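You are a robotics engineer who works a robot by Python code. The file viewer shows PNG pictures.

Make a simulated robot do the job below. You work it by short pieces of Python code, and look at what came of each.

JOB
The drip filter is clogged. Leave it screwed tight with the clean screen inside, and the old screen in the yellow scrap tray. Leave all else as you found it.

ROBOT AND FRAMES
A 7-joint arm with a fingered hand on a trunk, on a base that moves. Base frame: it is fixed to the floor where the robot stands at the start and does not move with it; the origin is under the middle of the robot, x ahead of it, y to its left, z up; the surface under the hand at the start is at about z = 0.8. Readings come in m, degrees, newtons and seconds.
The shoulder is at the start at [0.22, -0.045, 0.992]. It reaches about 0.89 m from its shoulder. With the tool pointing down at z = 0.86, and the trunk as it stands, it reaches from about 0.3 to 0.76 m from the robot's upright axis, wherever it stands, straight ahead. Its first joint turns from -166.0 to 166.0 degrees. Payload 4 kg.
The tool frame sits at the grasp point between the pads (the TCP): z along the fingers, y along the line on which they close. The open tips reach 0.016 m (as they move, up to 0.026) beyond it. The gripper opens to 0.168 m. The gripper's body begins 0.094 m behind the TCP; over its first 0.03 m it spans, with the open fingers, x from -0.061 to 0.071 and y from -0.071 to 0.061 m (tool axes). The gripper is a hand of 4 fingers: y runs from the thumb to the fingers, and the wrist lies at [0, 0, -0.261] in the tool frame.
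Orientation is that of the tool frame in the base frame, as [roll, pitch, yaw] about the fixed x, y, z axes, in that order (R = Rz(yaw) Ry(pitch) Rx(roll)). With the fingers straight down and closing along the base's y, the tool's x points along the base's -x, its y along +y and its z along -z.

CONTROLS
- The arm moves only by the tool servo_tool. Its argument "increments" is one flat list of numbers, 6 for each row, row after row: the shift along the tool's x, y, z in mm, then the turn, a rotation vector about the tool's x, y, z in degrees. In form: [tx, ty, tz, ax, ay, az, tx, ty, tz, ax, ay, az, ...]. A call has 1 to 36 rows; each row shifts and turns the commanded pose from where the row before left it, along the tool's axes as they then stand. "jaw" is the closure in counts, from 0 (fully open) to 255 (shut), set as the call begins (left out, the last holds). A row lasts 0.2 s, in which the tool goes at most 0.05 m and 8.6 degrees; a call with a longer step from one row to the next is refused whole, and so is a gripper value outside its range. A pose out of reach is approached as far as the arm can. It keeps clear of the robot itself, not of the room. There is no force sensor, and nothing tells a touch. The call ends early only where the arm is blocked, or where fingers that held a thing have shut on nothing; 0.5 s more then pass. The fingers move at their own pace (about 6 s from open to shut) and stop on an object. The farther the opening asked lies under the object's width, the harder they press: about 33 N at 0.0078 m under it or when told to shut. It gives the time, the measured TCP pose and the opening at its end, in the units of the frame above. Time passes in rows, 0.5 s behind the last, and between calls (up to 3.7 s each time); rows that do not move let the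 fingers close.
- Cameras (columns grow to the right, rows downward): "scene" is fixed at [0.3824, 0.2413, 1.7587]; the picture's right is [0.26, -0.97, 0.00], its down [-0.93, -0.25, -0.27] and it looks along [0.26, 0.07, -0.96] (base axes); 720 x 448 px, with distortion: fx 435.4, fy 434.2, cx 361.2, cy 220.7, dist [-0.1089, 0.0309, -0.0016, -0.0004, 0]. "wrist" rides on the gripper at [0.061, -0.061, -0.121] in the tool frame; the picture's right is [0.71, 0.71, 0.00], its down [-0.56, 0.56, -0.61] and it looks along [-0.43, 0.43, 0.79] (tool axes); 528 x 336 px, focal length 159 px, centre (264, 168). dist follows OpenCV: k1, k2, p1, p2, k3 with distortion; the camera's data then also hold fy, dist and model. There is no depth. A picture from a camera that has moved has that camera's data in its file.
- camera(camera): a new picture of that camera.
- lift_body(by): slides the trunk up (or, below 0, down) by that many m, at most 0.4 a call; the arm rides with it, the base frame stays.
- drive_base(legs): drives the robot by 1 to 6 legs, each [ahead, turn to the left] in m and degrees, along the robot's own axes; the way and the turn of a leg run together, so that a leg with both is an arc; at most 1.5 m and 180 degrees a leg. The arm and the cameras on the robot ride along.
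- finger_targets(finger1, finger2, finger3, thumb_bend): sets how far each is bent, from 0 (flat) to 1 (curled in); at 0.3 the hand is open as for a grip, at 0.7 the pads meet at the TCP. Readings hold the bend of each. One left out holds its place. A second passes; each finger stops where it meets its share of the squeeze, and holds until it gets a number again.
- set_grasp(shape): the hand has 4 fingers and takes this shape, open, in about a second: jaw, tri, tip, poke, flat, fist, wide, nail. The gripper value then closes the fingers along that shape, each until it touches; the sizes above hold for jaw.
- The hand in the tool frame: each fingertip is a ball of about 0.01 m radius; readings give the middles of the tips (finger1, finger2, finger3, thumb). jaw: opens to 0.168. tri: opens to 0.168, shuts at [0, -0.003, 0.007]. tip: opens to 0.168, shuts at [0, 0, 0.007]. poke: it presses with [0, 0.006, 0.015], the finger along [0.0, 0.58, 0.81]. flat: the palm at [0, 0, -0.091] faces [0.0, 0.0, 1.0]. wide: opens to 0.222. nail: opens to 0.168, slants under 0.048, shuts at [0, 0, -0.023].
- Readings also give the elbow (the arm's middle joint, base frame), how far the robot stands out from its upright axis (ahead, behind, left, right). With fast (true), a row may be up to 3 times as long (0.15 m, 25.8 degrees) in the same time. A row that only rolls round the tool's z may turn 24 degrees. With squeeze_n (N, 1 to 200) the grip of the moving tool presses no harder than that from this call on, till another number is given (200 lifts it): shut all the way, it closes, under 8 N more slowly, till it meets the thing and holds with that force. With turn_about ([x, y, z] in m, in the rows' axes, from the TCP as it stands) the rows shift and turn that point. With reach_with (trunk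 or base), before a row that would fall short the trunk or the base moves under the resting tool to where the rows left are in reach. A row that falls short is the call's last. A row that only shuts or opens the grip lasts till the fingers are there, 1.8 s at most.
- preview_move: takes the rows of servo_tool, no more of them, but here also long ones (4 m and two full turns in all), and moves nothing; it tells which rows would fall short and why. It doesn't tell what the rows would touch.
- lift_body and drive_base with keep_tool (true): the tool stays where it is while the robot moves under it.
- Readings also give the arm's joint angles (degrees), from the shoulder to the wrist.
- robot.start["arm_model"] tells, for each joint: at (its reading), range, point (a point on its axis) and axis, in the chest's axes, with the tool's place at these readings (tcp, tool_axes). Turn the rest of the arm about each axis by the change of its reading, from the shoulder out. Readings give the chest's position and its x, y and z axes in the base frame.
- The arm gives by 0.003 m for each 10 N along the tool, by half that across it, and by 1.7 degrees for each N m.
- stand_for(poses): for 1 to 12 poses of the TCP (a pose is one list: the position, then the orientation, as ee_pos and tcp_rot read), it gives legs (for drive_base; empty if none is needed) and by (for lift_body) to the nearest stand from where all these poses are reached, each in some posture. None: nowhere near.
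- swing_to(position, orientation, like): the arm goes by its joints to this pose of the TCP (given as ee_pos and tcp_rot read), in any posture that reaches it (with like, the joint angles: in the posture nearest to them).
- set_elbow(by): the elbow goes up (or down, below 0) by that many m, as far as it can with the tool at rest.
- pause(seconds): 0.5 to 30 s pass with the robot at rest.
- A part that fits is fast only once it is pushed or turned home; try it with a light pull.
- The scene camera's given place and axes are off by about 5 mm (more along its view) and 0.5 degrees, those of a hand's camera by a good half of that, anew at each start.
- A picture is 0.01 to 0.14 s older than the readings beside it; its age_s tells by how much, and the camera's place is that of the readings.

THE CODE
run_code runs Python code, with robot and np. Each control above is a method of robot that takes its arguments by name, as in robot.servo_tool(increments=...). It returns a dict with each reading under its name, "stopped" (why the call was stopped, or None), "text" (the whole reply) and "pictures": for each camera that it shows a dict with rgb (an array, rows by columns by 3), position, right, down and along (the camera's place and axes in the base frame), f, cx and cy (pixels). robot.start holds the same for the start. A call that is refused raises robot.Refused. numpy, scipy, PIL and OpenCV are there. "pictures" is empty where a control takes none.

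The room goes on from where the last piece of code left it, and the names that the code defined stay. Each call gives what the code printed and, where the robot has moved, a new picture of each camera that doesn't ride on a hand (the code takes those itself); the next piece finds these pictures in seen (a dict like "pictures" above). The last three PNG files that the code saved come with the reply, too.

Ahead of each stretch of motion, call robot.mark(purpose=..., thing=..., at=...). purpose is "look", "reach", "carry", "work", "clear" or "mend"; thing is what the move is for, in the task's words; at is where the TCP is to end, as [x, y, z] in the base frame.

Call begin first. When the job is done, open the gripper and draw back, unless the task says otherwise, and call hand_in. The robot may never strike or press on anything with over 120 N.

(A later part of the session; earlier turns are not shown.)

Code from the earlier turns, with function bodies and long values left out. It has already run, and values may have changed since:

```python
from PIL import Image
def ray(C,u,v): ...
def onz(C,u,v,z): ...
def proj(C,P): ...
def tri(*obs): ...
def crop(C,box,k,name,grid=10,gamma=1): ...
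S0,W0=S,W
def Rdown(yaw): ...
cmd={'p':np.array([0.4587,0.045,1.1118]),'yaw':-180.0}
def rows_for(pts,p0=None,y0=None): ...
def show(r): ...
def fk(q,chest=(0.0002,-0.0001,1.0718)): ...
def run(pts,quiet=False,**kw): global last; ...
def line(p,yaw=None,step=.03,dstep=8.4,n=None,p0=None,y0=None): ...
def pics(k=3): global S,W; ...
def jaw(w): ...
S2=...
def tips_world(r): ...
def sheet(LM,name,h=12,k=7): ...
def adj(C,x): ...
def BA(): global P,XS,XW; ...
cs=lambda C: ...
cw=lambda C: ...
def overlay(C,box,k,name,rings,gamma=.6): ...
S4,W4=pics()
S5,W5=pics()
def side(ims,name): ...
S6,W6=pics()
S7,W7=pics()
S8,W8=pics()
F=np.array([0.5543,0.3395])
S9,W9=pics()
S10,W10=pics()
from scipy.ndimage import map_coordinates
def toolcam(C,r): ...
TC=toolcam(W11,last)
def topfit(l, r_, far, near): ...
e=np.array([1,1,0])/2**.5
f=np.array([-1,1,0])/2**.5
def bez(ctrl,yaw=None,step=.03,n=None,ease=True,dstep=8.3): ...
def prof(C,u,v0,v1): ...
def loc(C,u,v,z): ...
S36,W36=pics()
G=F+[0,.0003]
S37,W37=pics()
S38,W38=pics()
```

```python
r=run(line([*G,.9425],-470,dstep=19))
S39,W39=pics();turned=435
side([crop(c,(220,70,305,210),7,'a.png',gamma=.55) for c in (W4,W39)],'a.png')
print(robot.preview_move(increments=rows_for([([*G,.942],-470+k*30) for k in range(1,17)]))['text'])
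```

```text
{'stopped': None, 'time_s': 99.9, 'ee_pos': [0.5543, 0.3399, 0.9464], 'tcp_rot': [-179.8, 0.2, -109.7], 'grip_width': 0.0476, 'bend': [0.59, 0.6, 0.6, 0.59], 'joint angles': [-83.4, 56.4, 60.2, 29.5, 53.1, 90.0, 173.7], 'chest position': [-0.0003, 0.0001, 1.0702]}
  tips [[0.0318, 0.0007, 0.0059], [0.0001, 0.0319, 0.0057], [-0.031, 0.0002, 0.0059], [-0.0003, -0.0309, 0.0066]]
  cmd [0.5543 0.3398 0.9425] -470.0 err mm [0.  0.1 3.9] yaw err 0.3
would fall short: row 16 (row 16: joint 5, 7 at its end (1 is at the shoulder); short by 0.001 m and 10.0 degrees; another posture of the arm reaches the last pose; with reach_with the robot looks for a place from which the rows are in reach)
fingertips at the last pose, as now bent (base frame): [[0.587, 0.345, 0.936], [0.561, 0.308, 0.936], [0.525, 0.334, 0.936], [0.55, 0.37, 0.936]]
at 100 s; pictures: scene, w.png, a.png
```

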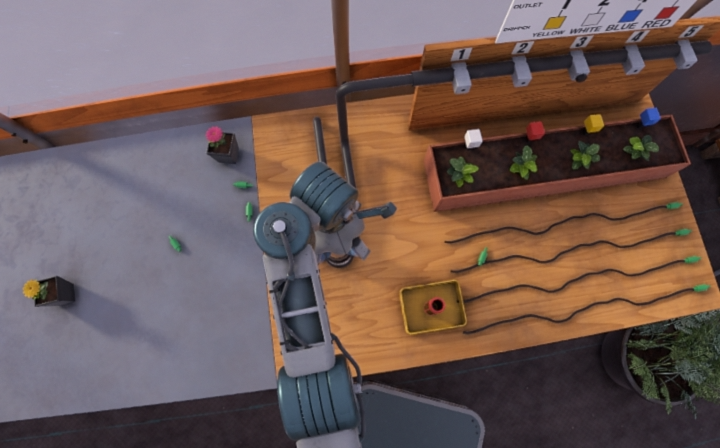

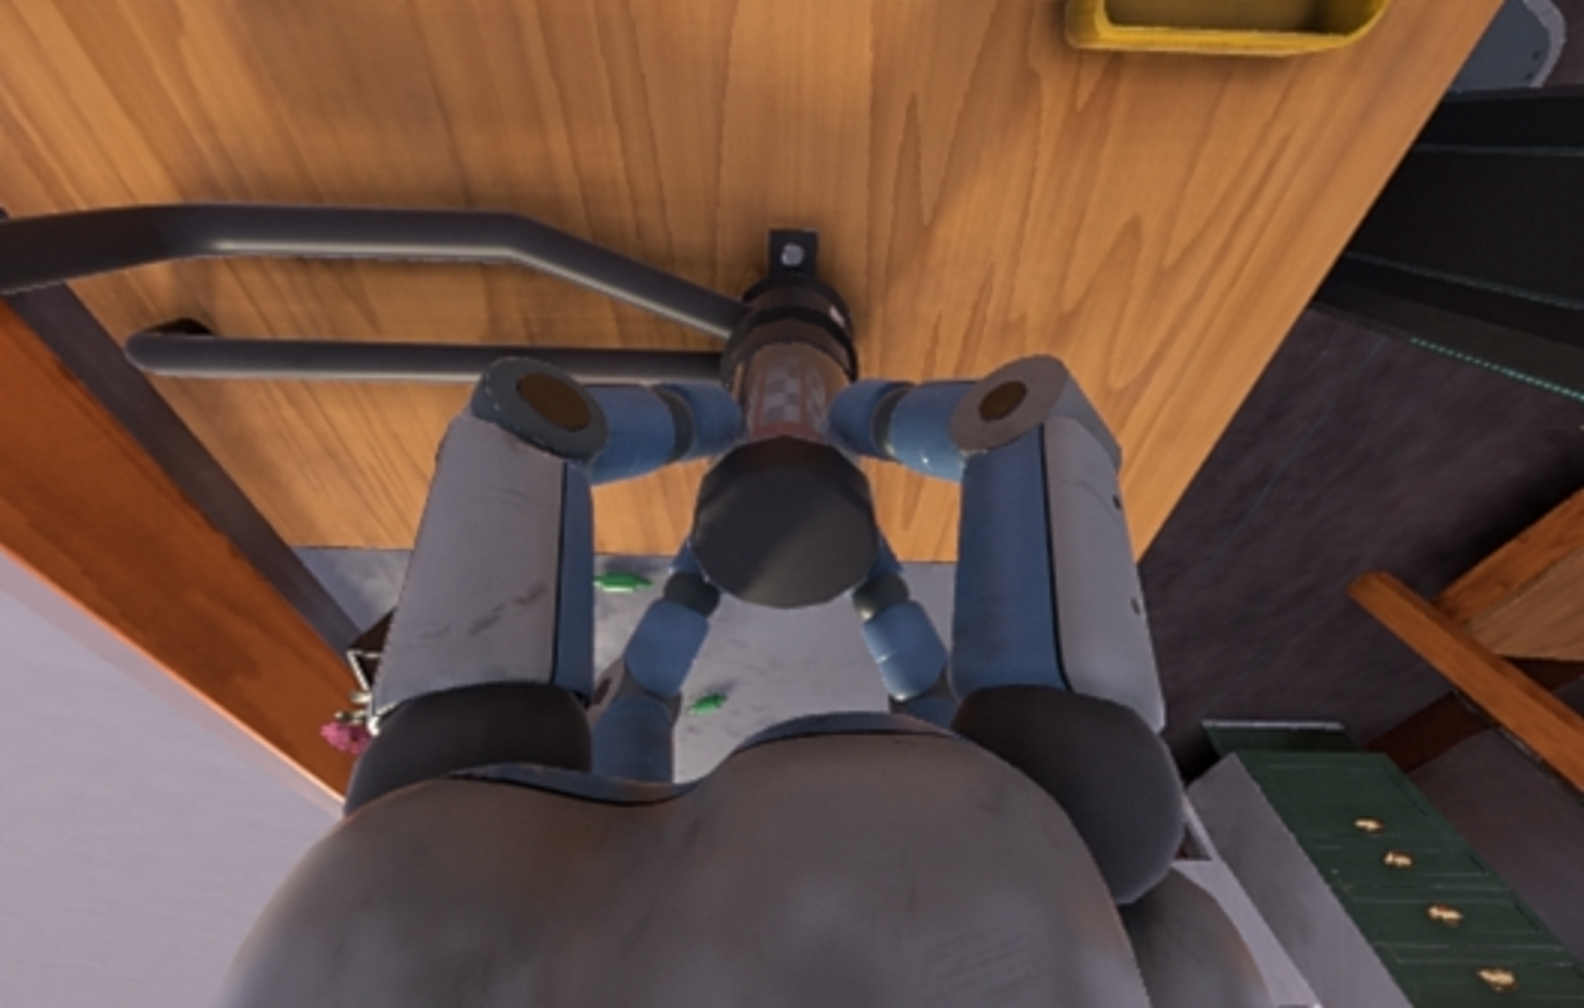

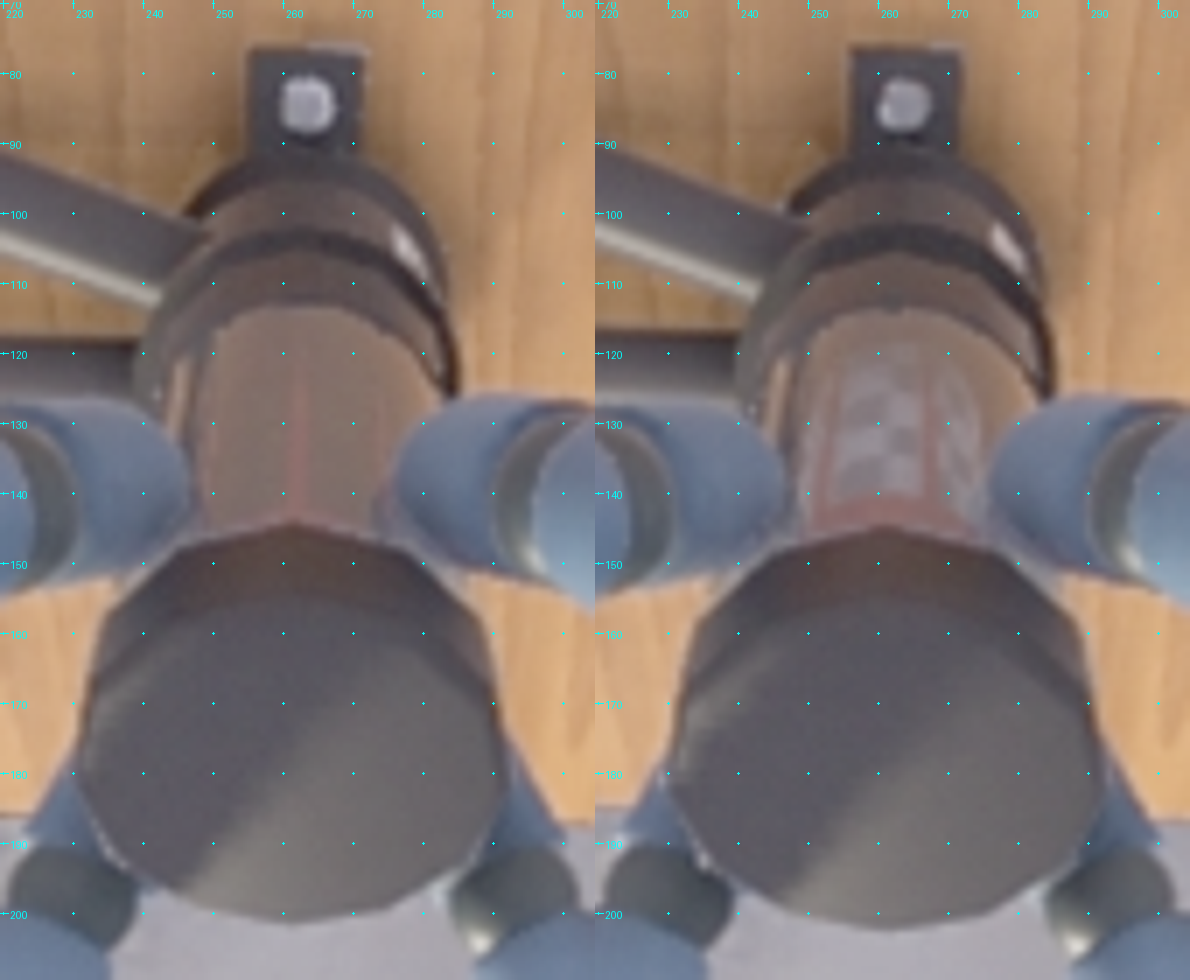

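```python
robot.mark(purpose='work',thing='drip filter bowl (wind back and screw on further)',at=[*F,.941])
p=np.array([*G,.9435])
r=run([(p,-470)]*3+line(p,-80,dstep=23.8,p0=p),jaw=jaw(.070))
r=run([(p,-80)],jaw=255)
S40,W40=pics()
r=run(line([*G,.9393],-455,dstep=19));turned+=375
S41,W41=pics()
side([crop(c,(225,70,300,210),7,'a.png',gamma=.55) for c in (W4,W40,W41)],'a.png')
```

```text
{'stopped': None, 'time_s': 105.2, 'ee_pos': [0.5546, 0.3399, 0.9425], 'tcp_rot': [-179.9, 0.1, -79.6], 'grip_width': 0.0712, 'bend': [0.53, 0.53, 0.53, 0.53], 'joint angles': [-91.3, 75.4, 60.4, 29.6, -23.8, 89.9, -150.6], 'chest position': [0.0001, 0.0002, 1.0701]}
  tips [[0.0439, 0.0, 0.0058], [0.0, 0.0451, 0.0058], [-0.044, 0.0, 0.007], [0.0001, -0.0446, 0.0054]]
  cmd [0.5543 0.3398 0.9435] -80.0 err mm [ 0.3  0.1 -1. ] yaw err 0.4
{'stopped': None, 'time_s': 106.8, 'ee_pos': [0.5546, 0.3394, 0.9423], 'tcp_rot': [180.0, 0.2, -80.0], 'grip_width': 0.0483, 'bend': [0.59, 0.59, 0.6, 0.58], 'joint angles': [-91.0, 75.1, 60.1, 30.2, -23.6, 89.6, -150.5], 'chest position': [-0.0001, 0.0001, 1.0698]}
  tips [[0.0314, 0.0001, 0.0062], [-0.0003, 0.0323, 0.006], [-0.0309, 0.0001, 0.0053], [-0.0004, -0.0308, 0.0046]]
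  cmd [0.5543 0.3398 0.9435] -80 err mm [ 0.3 -0.4 -1.2] yaw err 0.0
{'stopped': None, 'time_s': 111.3, 'ee_pos': [0.5542, 0.3389, 0.9386], 'tcp_rot': [179.6, 0.1, -95.5], 'grip_width': 0.0483, 'bend': [0.59, 0.59, 0.6, 0.58], 'joint angles': [-76.4, 46.9, 61.7, 28.4, 70.2, 90.3, 144.7], 'chest position': [0.0004, -0.0011, 1.0728]}
  tips [[0.0314, 0.0001, 0.0062], [-0.0003, 0.0323, 0.006], [-0.0309, 0.0001, 0.0053], [-0.0004, -0.0308, 0.0046]]
  cmd [0.5543 0.3398 0.9393] -455.0 err mm [-0.1 -0.9 -0.7] yaw err -0.5
at 111 s; pictures: scene, w.png, a.png
```

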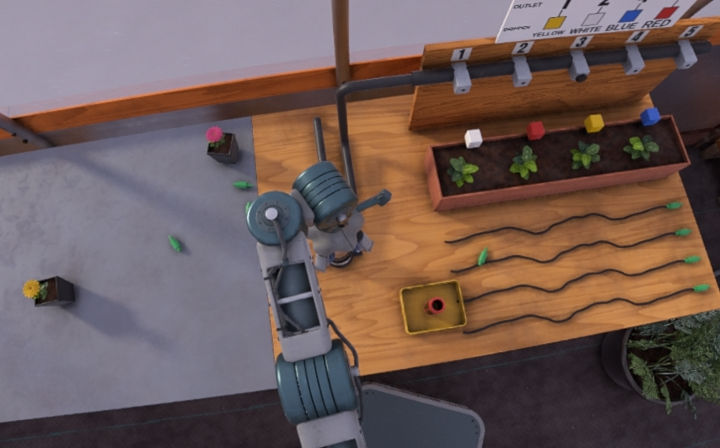

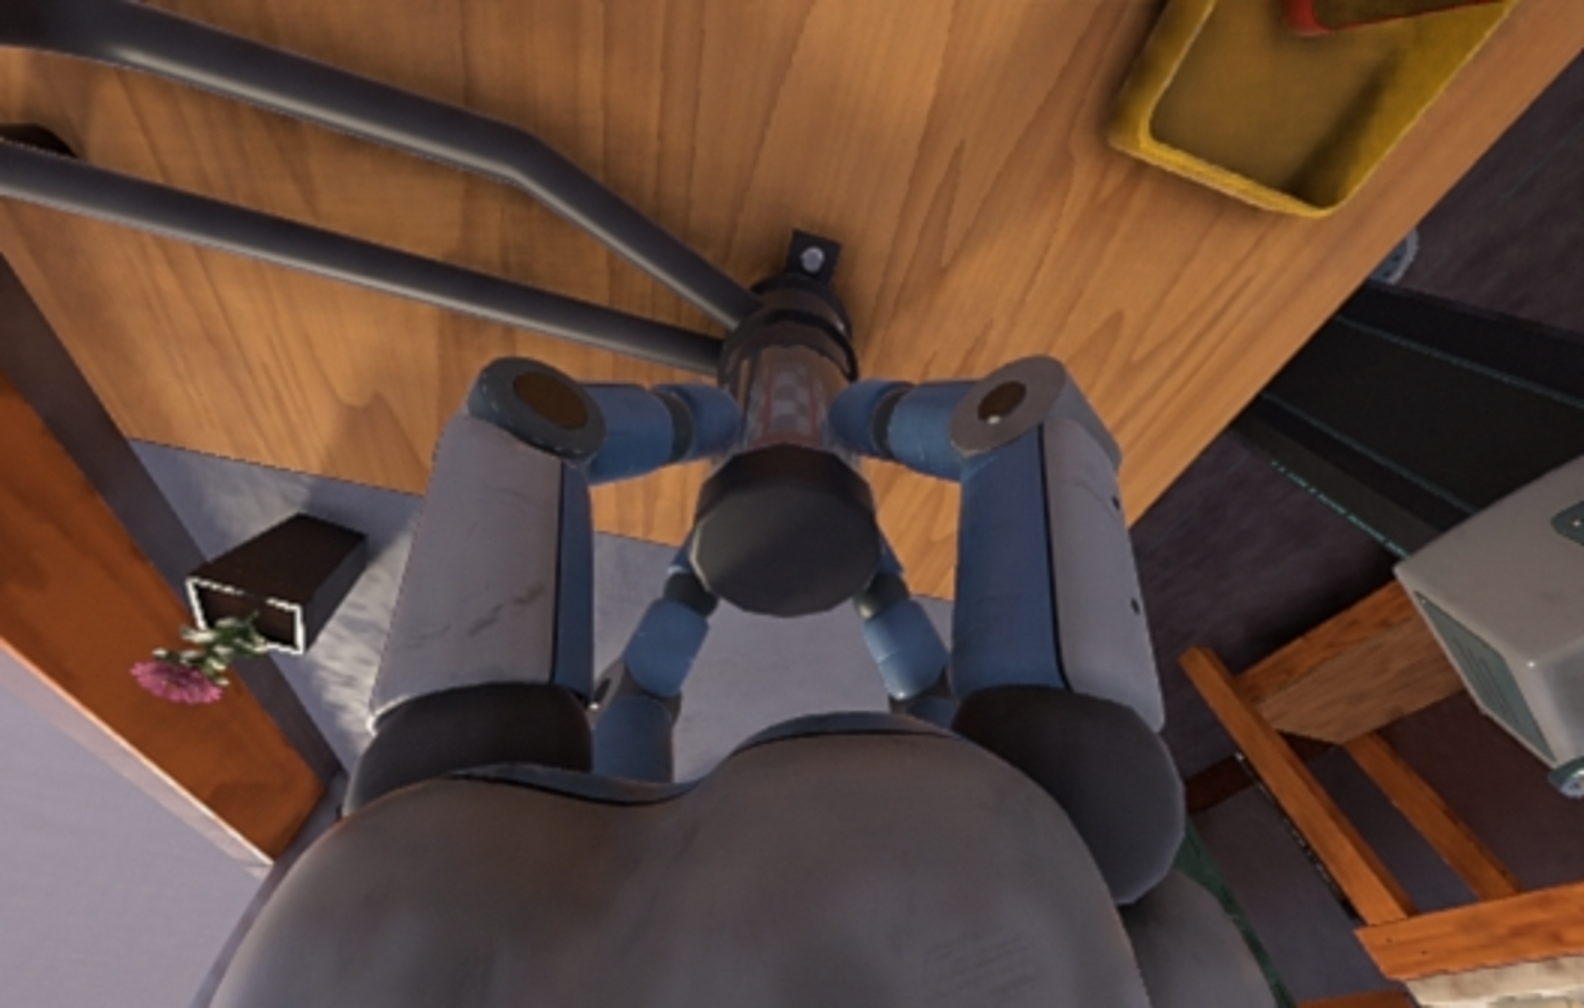

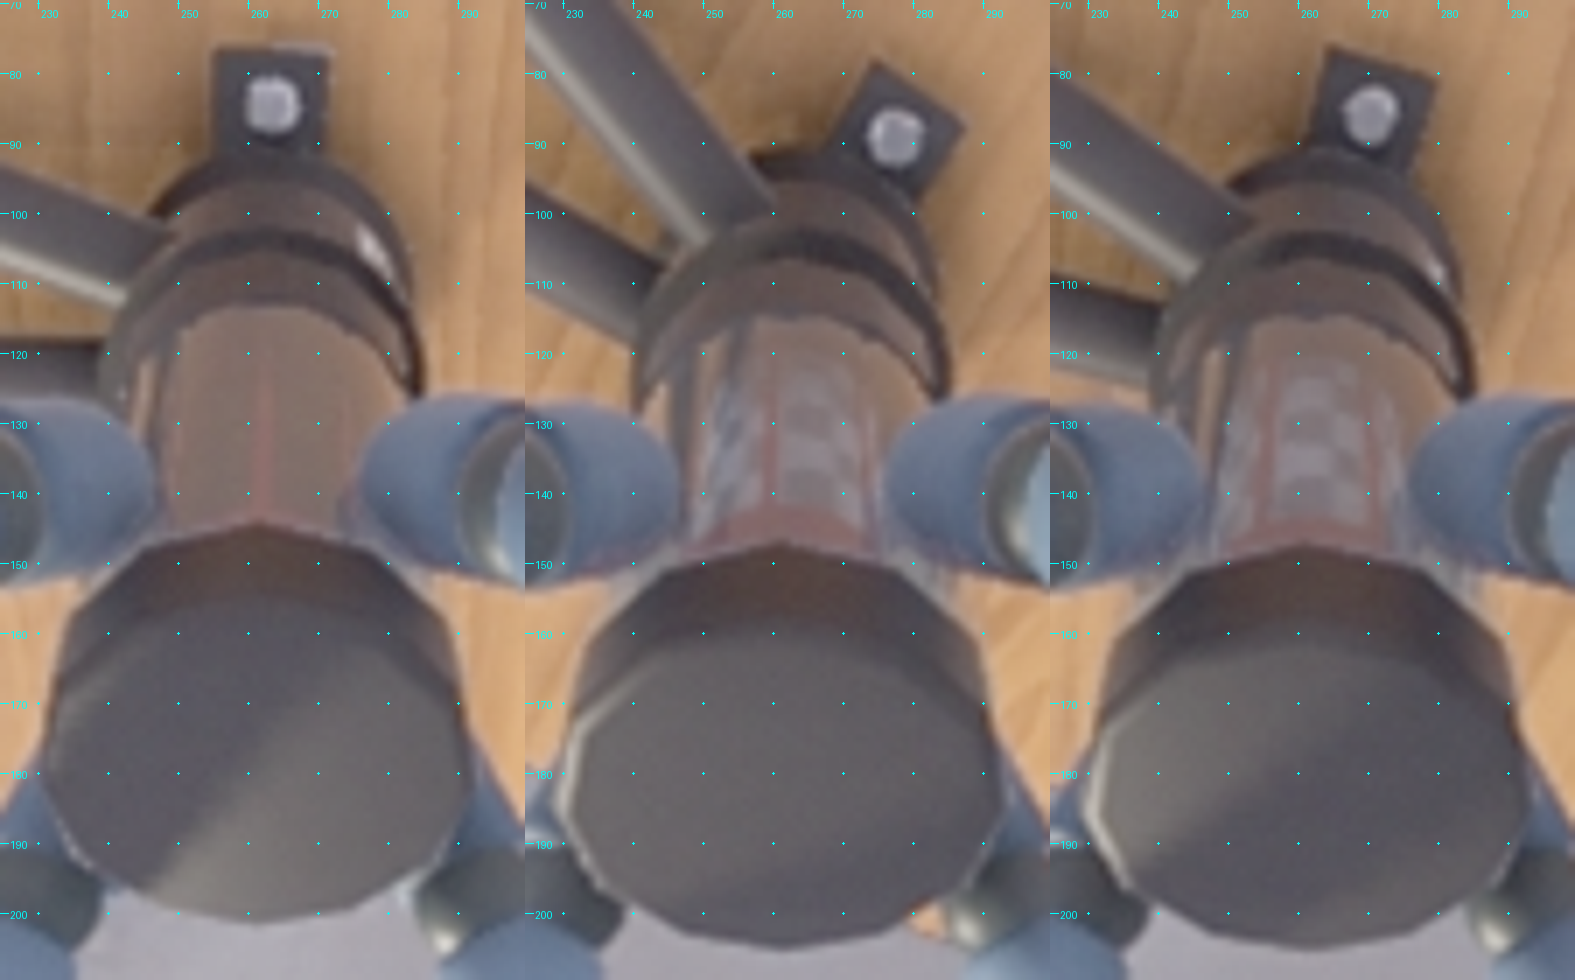

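```python
robot.mark(purpose='work',thing='drip filter bowl (screw tight)',at=[*F,.939])
p=np.array([*G,.9415])
r=run([(np.array([*G,.9393]),-455)]*3+line(p,-95,dstep=23.8),jaw=jaw(.070))
r=run([(p,-95)],jaw=255)
S42,W42=pics()
r=run(line([*G,.9394],-275,dstep=18));turned+=180
S43,W43=pics()
side([crop(c,(225,70,300,210),7,'a.png',gamma=.55) for c in (W4,W42,W43)],'a.png')
from scipy.optimize import minimize
from scipy.ndimage import gaussian_filter
def capfit(C):
    g=gaussian_filter(np.log(C['rgb'].astype(float).mean(2)+5),.6);best=None
    def edge(x,a0,a1,dz):
        a=np.radians(np.linspace(a0,a1,50));rr=.0255*np.cos(np.pi/12)/np.cos((a-np.radians(x[3]))%(np.pi/6)-np.pi/12)
        o=[]
        for k in(-.0007,.0007):
            uv=proj(TC,x[:3]/1000+[0,0,dz]+((rr+k)*np.cos(a))[:,None]*-f+((rr+k)*np.sin(a))[:,None]*e);o.append(map_coordinates(g,[uv[:,1],uv[:,0]],order=1))
        return np.clip(o[1]-o[0],0,.5).mean()
    cost=lambda x:-(edge(x,-60,60,.0137)+edge(x,100,260,0))
    for z in(-13,-16,-19,-22):
        for ph in(-10,0,10):
            x0=np.array([0,1.3,z,ph]);s=minimize(cost,x0,method='Nelder-Mead',options={'initial_simplex':np.vstack([x0,x0+np.diag([.7,.7,1.2,5])]),'xatol':.05,'fatol':1e-4})
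            if best is None or s.fun<best.fun:best=s
    x=best.x.copy();x[3]=(x[3]+15)%30-15;return x.round(1)
for n,C in dict(W4=W4,W5=W5,W6=W6,W7=W7,W8=W8,W9=W9,W10=W10,W37=W37,W38=W38,W39=W39,W40=W40,W41=W41,W42=W42,W43=W43).items():
    x=capfit(C);print(n,x,'top z',round(C['position'][2]-.121-x[2]/1000,4))
```

```text
{'stopped': None, 'time_s': 116.3, 'ee_pos': [0.5555, 0.3391, 0.9407], 'tcp_rot': [-179.9, 0.1, -94.6], 'grip_width': 0.0697, 'bend': [0.53, 0.53, 0.53, 0.53], 'joint angles': [-90.8, 71.8, 56.4, 39.0, -0.9, 84.5, -155.4], 'chest position': [0.0003, -0.0001, 1.0789]}
  tips [[0.0446, -0.0002, 0.0075], [-0.0003, 0.0453, 0.0051], [-0.0452, 0.0003, 0.0078], [0.0003, -0.044, 0.0076]]
  cmd [0.5543 0.3398 0.9415] -95.0 err mm [ 1.2 -0.7 -0.8] yaw err 0.4
{'stopped': None, 'time_s': 118.3, 'ee_pos': [0.5557, 0.3395, 0.9403], 'tcp_rot': [180.0, -0.1, -95.1], 'grip_width': 0.0478, 'bend': [0.59, 0.59, 0.6, 0.59], 'joint angles': [-90.9, 71.6, 56.4, 39.1, 0.4, 84.5, -156.1], 'chest position': [0.0006, 0.0001, 1.0787]}
  tips [[0.0319, -0.0003, 0.0058], [0.0004, 0.0329, 0.0059], [-0.0312, -0.0002, 0.0065], [0.0006, -0.0298, 0.0066]]
  cmd [0.5543 0.3398 0.9415] -95 err mm [ 1.4 -0.3 -1.2] yaw err -0.1
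{'stopped': None, 'time_s': 120.8, 'ee_pos': [0.5538, 0.3378, 0.9384], 'tcp_rot': [-179.8, 0.2, 84.4], 'grip_width': 0.0478, 'bend': [0.59, 0.59, 0.6, 0.59], 'joint angles': [-91.1, 71.8, 56.5, 39.4, 1.0, 84.4, 24.0], 'chest position': [-0.0002, -0.0001, 1.0792]}
  tips [[0.0319, -0.0003, 0.0058], [0.0004, 0.0329, 0.0059], [-0.0312, -0.0002, 0.0065], [0.0006, -0.0298, 0.0066]]
  cmd [0.5543 0.3398 0.9394] -275.0 err mm [-0.5 -2.  -1. ] yaw err -0.6
W4 [  1.1   1.  -19.2   1.2] top z 0.9597
W5 [  1.1   0.6 -19.5   1. ] top z 0.9603
W6 [  1.1   0.3 -19.    0.8] top z 0.9623
W7 [  0.5   0.4 -18.7   2.3] top z 0.9647
W8 [  1.    1.7 -16.3   0.1] top z 0.9629
W9 [  0.1   1.1 -15.6   0.9] top z 0.9676
W10 [  0.1   1.2 -15.2   0.2] top z 0.967
W37 [  1.2   0.7 -20.4  -0.6] top z 0.9682
W38 [  0.9   0.2 -20.4   0.6] top z 0.9676
W39 [  1.3   0.8 -20.5  -1.5] top z 0.9638
W40 [  1.    1.3 -23.2  -0.8] top z 0.9652
W41 [  1.2   1.5 -23.2  -0.3] top z 0.9619
W42 [  1.7   2.1 -22.5  -0.6] top z 0.9611
W43 [  1.3   1.5 -22.6  -0.6] top z 0.9611
at 121 s; pictures: scene, w.png, a.png
```

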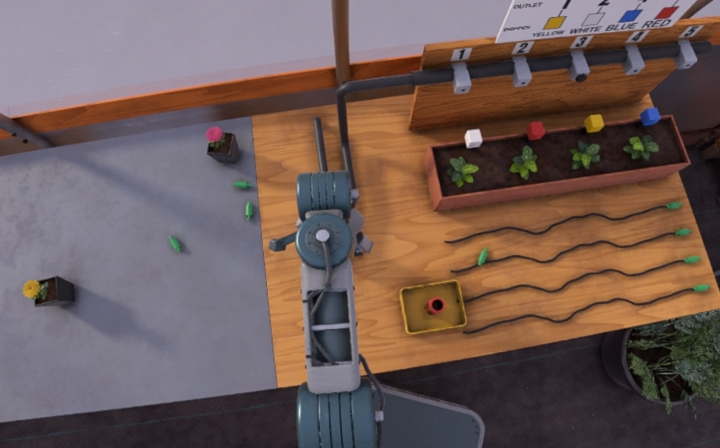

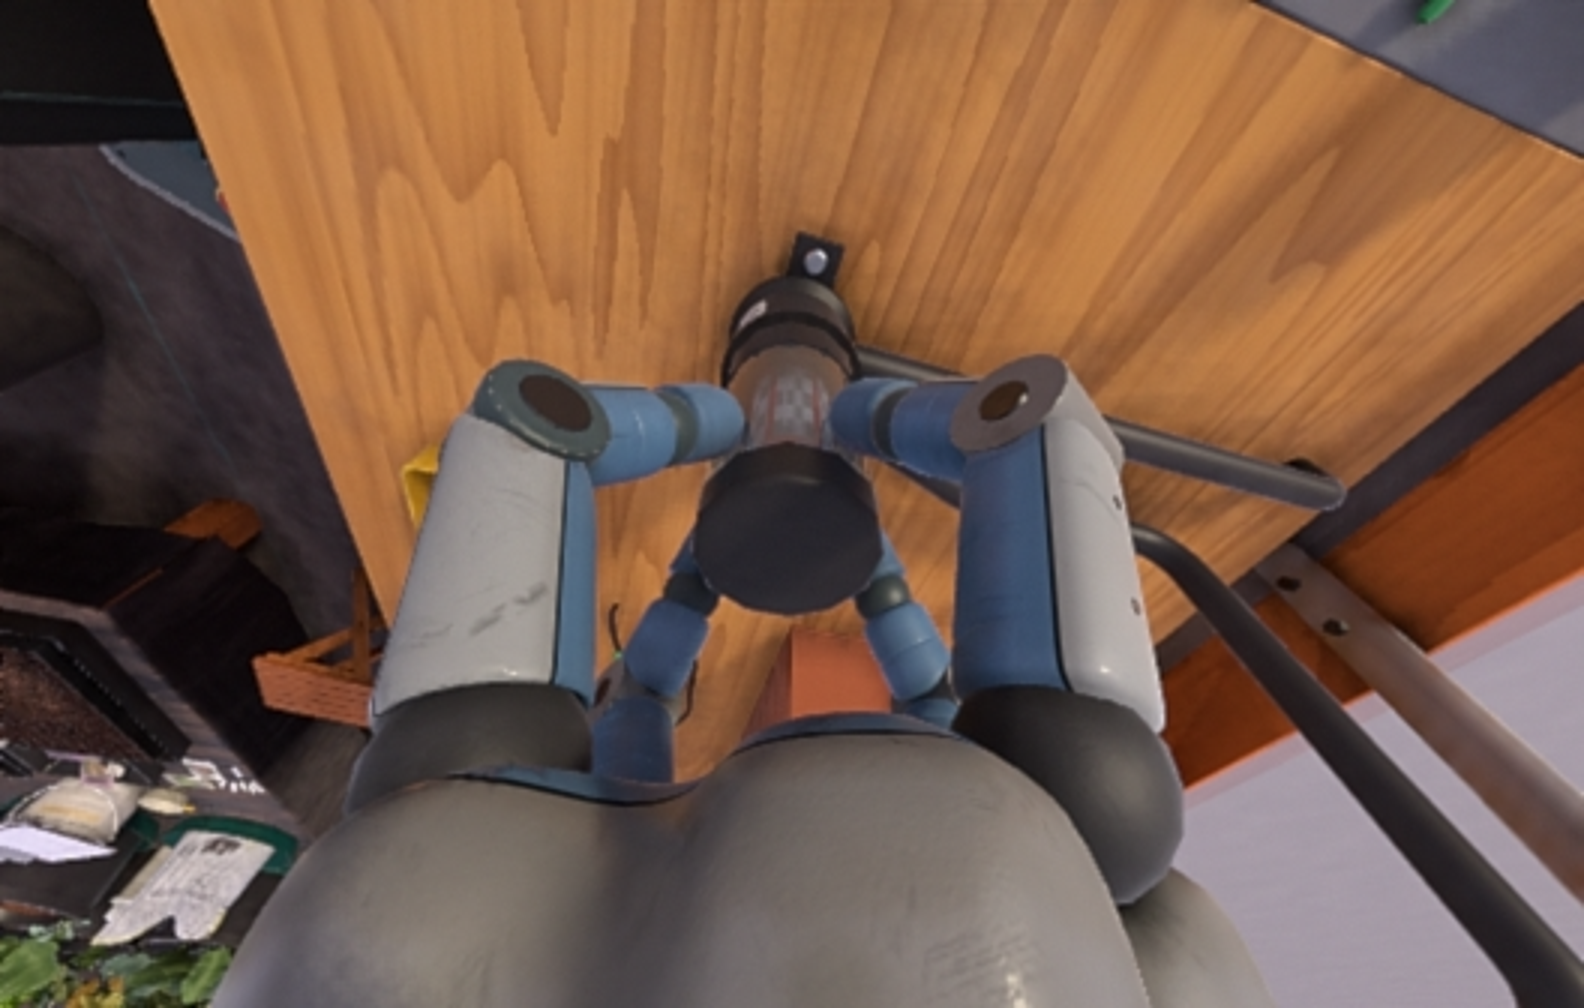

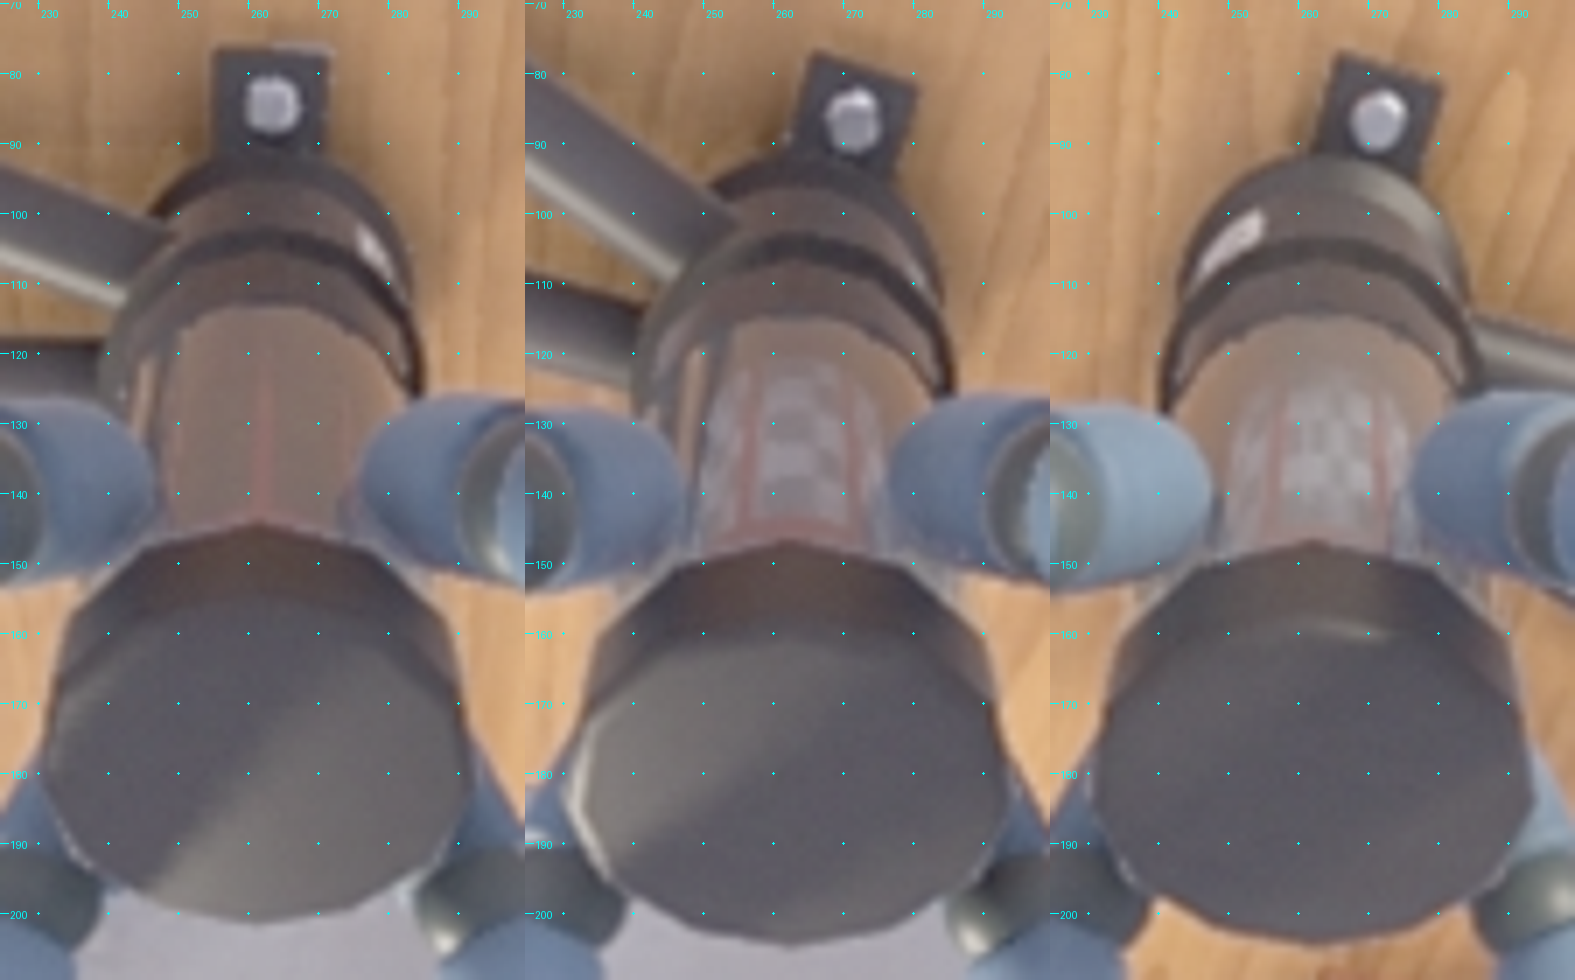

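```python
Ws=[]
for k in range(8):
    y=cmd['yaw']-20
    r=run(line(cmd['p']-[0,0,.0002],y,n=2),quiet=True);turned+=20
    Sx,Wx=pics();Ws.append(Wx);x=capfit(Wx);ye=(r['tcp_rot'][2]-y+180)%360-180
    print(turned,y,'yaw err',round(ye,1),'fit',x,'z',r['ee_pos'][2],'top',round(r['ee_pos'][2]-x[2]/1000,4),r['grip_width'],r['stopped'])
    if r['stopped'] or ye>1.0 or abs(x[3]+.6)>3.5: break
show(r)
side([crop(c,(225,70,300,210),7,'a.png',gamma=.55) for c in ([W43]+Ws)[-3:]],'a.png')
```

```text
1010 -295.0 yaw err -0.3 fit [  0.9   1.  -22.7   0.2] z 0.9383 top 0.961 0.0478 None
1030 -315.0 yaw err -0.1 fit [  1.3   1.3 -22.8   0. ] z 0.939 top 0.9618 0.0478 None
1050 -335.0 yaw err -0.1 fit [  1.2   1.4 -22.5  -0.2] z 0.9387 top 0.9612 0.0478 None
1070 -355.0 yaw err 0.4 fit [  1.2   1.5 -22.6  -0.5] z 0.938 top 0.9606 0.0478 None
1090 -375.0 yaw err 3.4 fit [  1.2   1.3 -22.5  -4.8] z 0.938 top 0.9605 0.0478 None
{'stopped': None, 'time_s': 124.7, 'ee_pos': [0.554, 0.3415, 0.938], 'tcp_rot': [179.9, -0.3, -11.6], 'grip_width': 0.0478, 'bend': [0.59, 0.59, 0.6, 0.59], 'joint angles': [-90.2, 70.6, 54.4, 42.6, 0.7, 82.8, 120.4], 'chest position': [0.0004, 0.0006, 1.0747]}
  tips [[0.0319, -0.0003, 0.0058], [0.0004, 0.0329, 0.0059], [-0.0312, -0.0002, 0.0065], [0.0006, -0.0298, 0.0066]]
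  cmd [0.5543 0.3398 0.9384] -375.0 err mm [-0.3  1.7 -0.4] yaw err 3.4
at 125 s; pictures: scene, w.png, a.png
```

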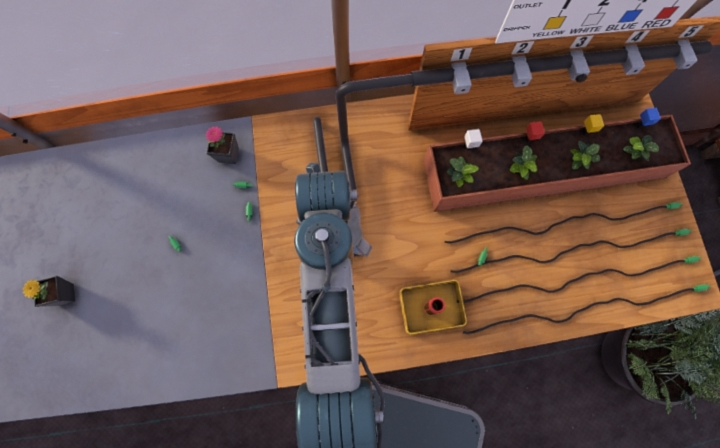

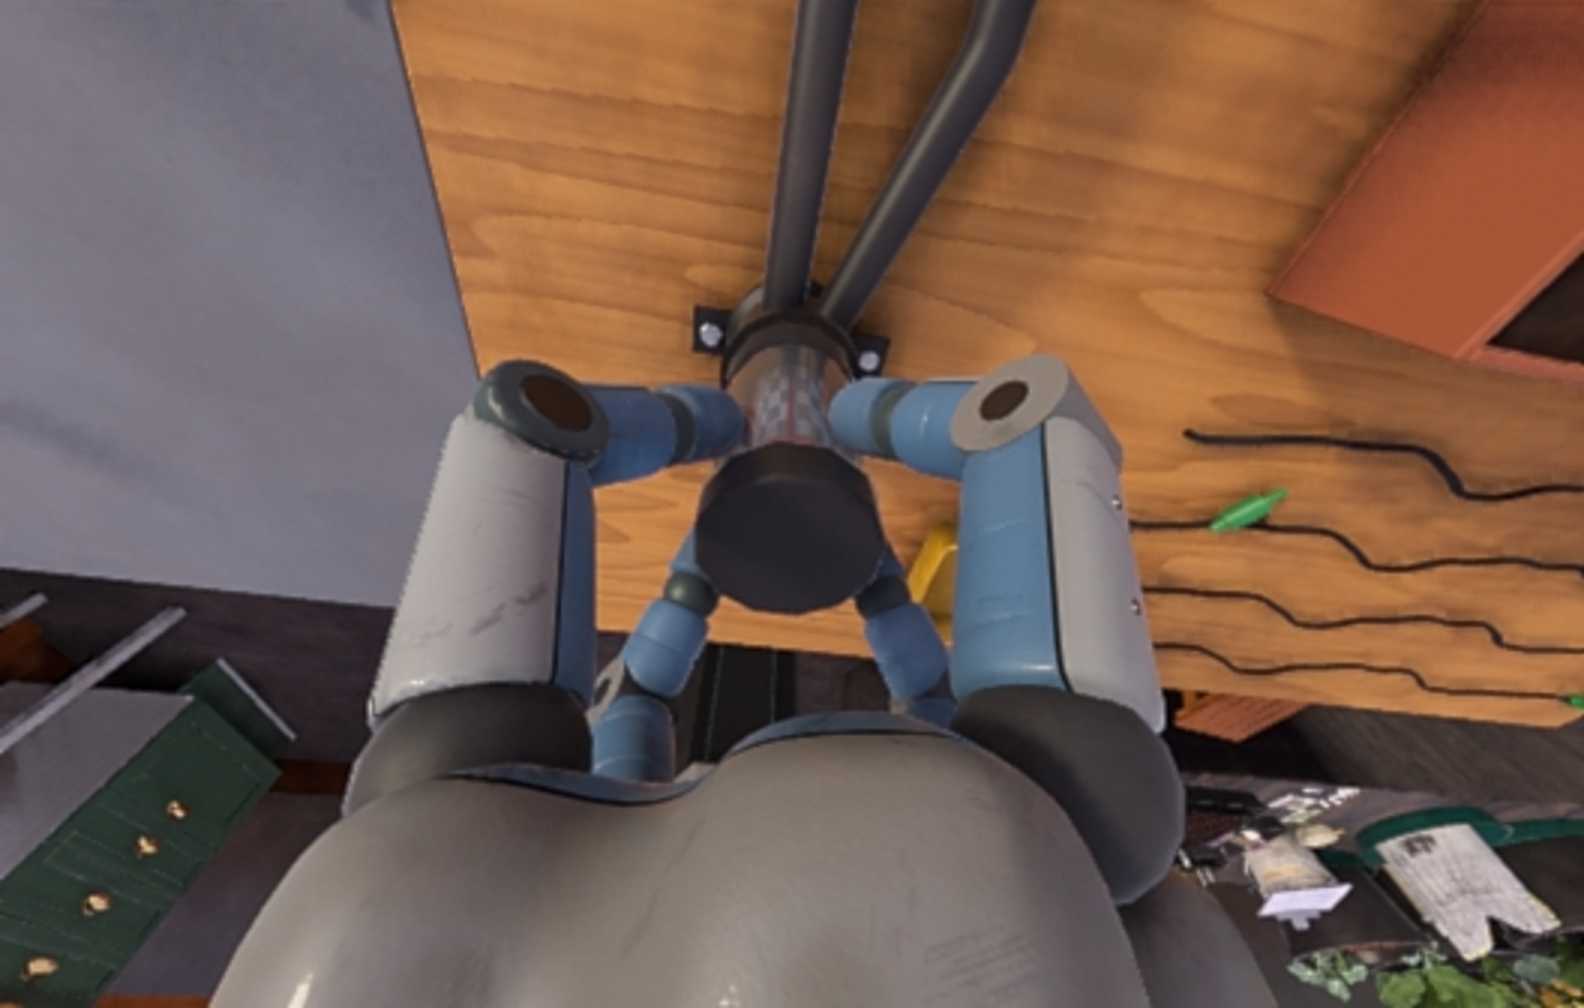

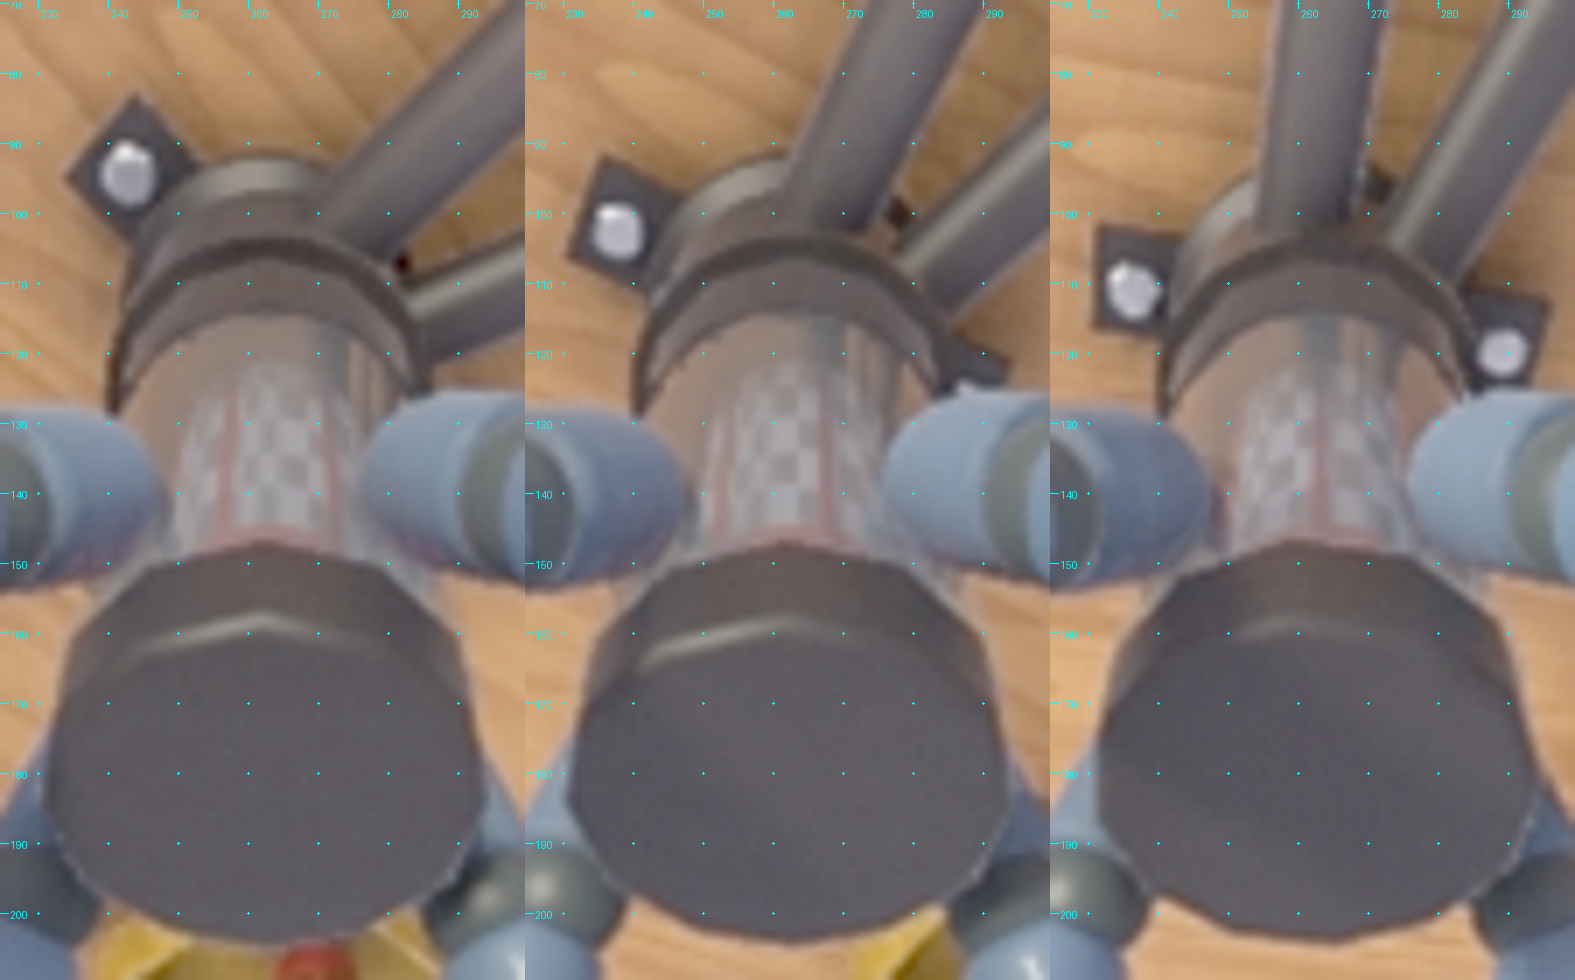

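```python
E=[.49,.25,1.08]
print(robot.preview_move(increments=rows_for([([*G,1.02],-371.5),(E,-371.5)]))['text'])
robot.mark(purpose='clear',thing='drip filter',at=E)
p=cmd['p'].copy();cmd_y=cmd['yaw']
pts=[(p,-371.5)]*3+[(q,-371.5) for q,_ in bez([[*G,1.02],[*G,1.06],E],step=.025)]
r=run(pts,jaw=0)
S50,W50=pics()
Image.fromarray(S50['rgb']).resize((1440,896),Image.LANCZOS).save('s.png')
d=np.abs(S50['rgb'].astype(int)-S0['rgb'].astype(int)).max(2);d1=np.abs(S50['rgb'].astype(int)-S2['rgb'].astype(int)).max(2)
Image.fromarray(np.clip(np.minimum(d,d1)*3,0,255).astype(np.uint8)).resize((1440,896)).save('d.png')
```

```text
every row is in reach
fingertips at the last pose, as now bent (base frame): [[0.522, 0.243, 1.074], [0.484, 0.217, 1.074], [0.46, 0.256, 1.074], [0.497, 0.279, 1.074]]
{'stopped': None, 'time_s': 128.1, 'ee_pos': [0.4902, 0.2491, 1.0805], 'tcp_rot': [-180.0, -0.2, -11.7], 'grip_width': 0.1677, 'bend': [0.3, 0.3, 0.3, 0.3], 'joint angles': [-75.7, 62.7, 17.0, 75.7, 1.3, 87.2, 113.4], 'chest position': [0.0008, 0.0004, 1.0779]}
  tips [[0.093, 0.0002, 0.0069], [0.001, 0.0926, 0.0074], [-0.0937, -0.0001, 0.0055], [-0.0004, -0.0938, 0.0065]]
  cmd [0.49 0.25 1.08] -371.5 err mm [ 0.2 -0.9  0.5] yaw err -0.2
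at 128 s; pictures: scene, w.png, s.png, d.png
```

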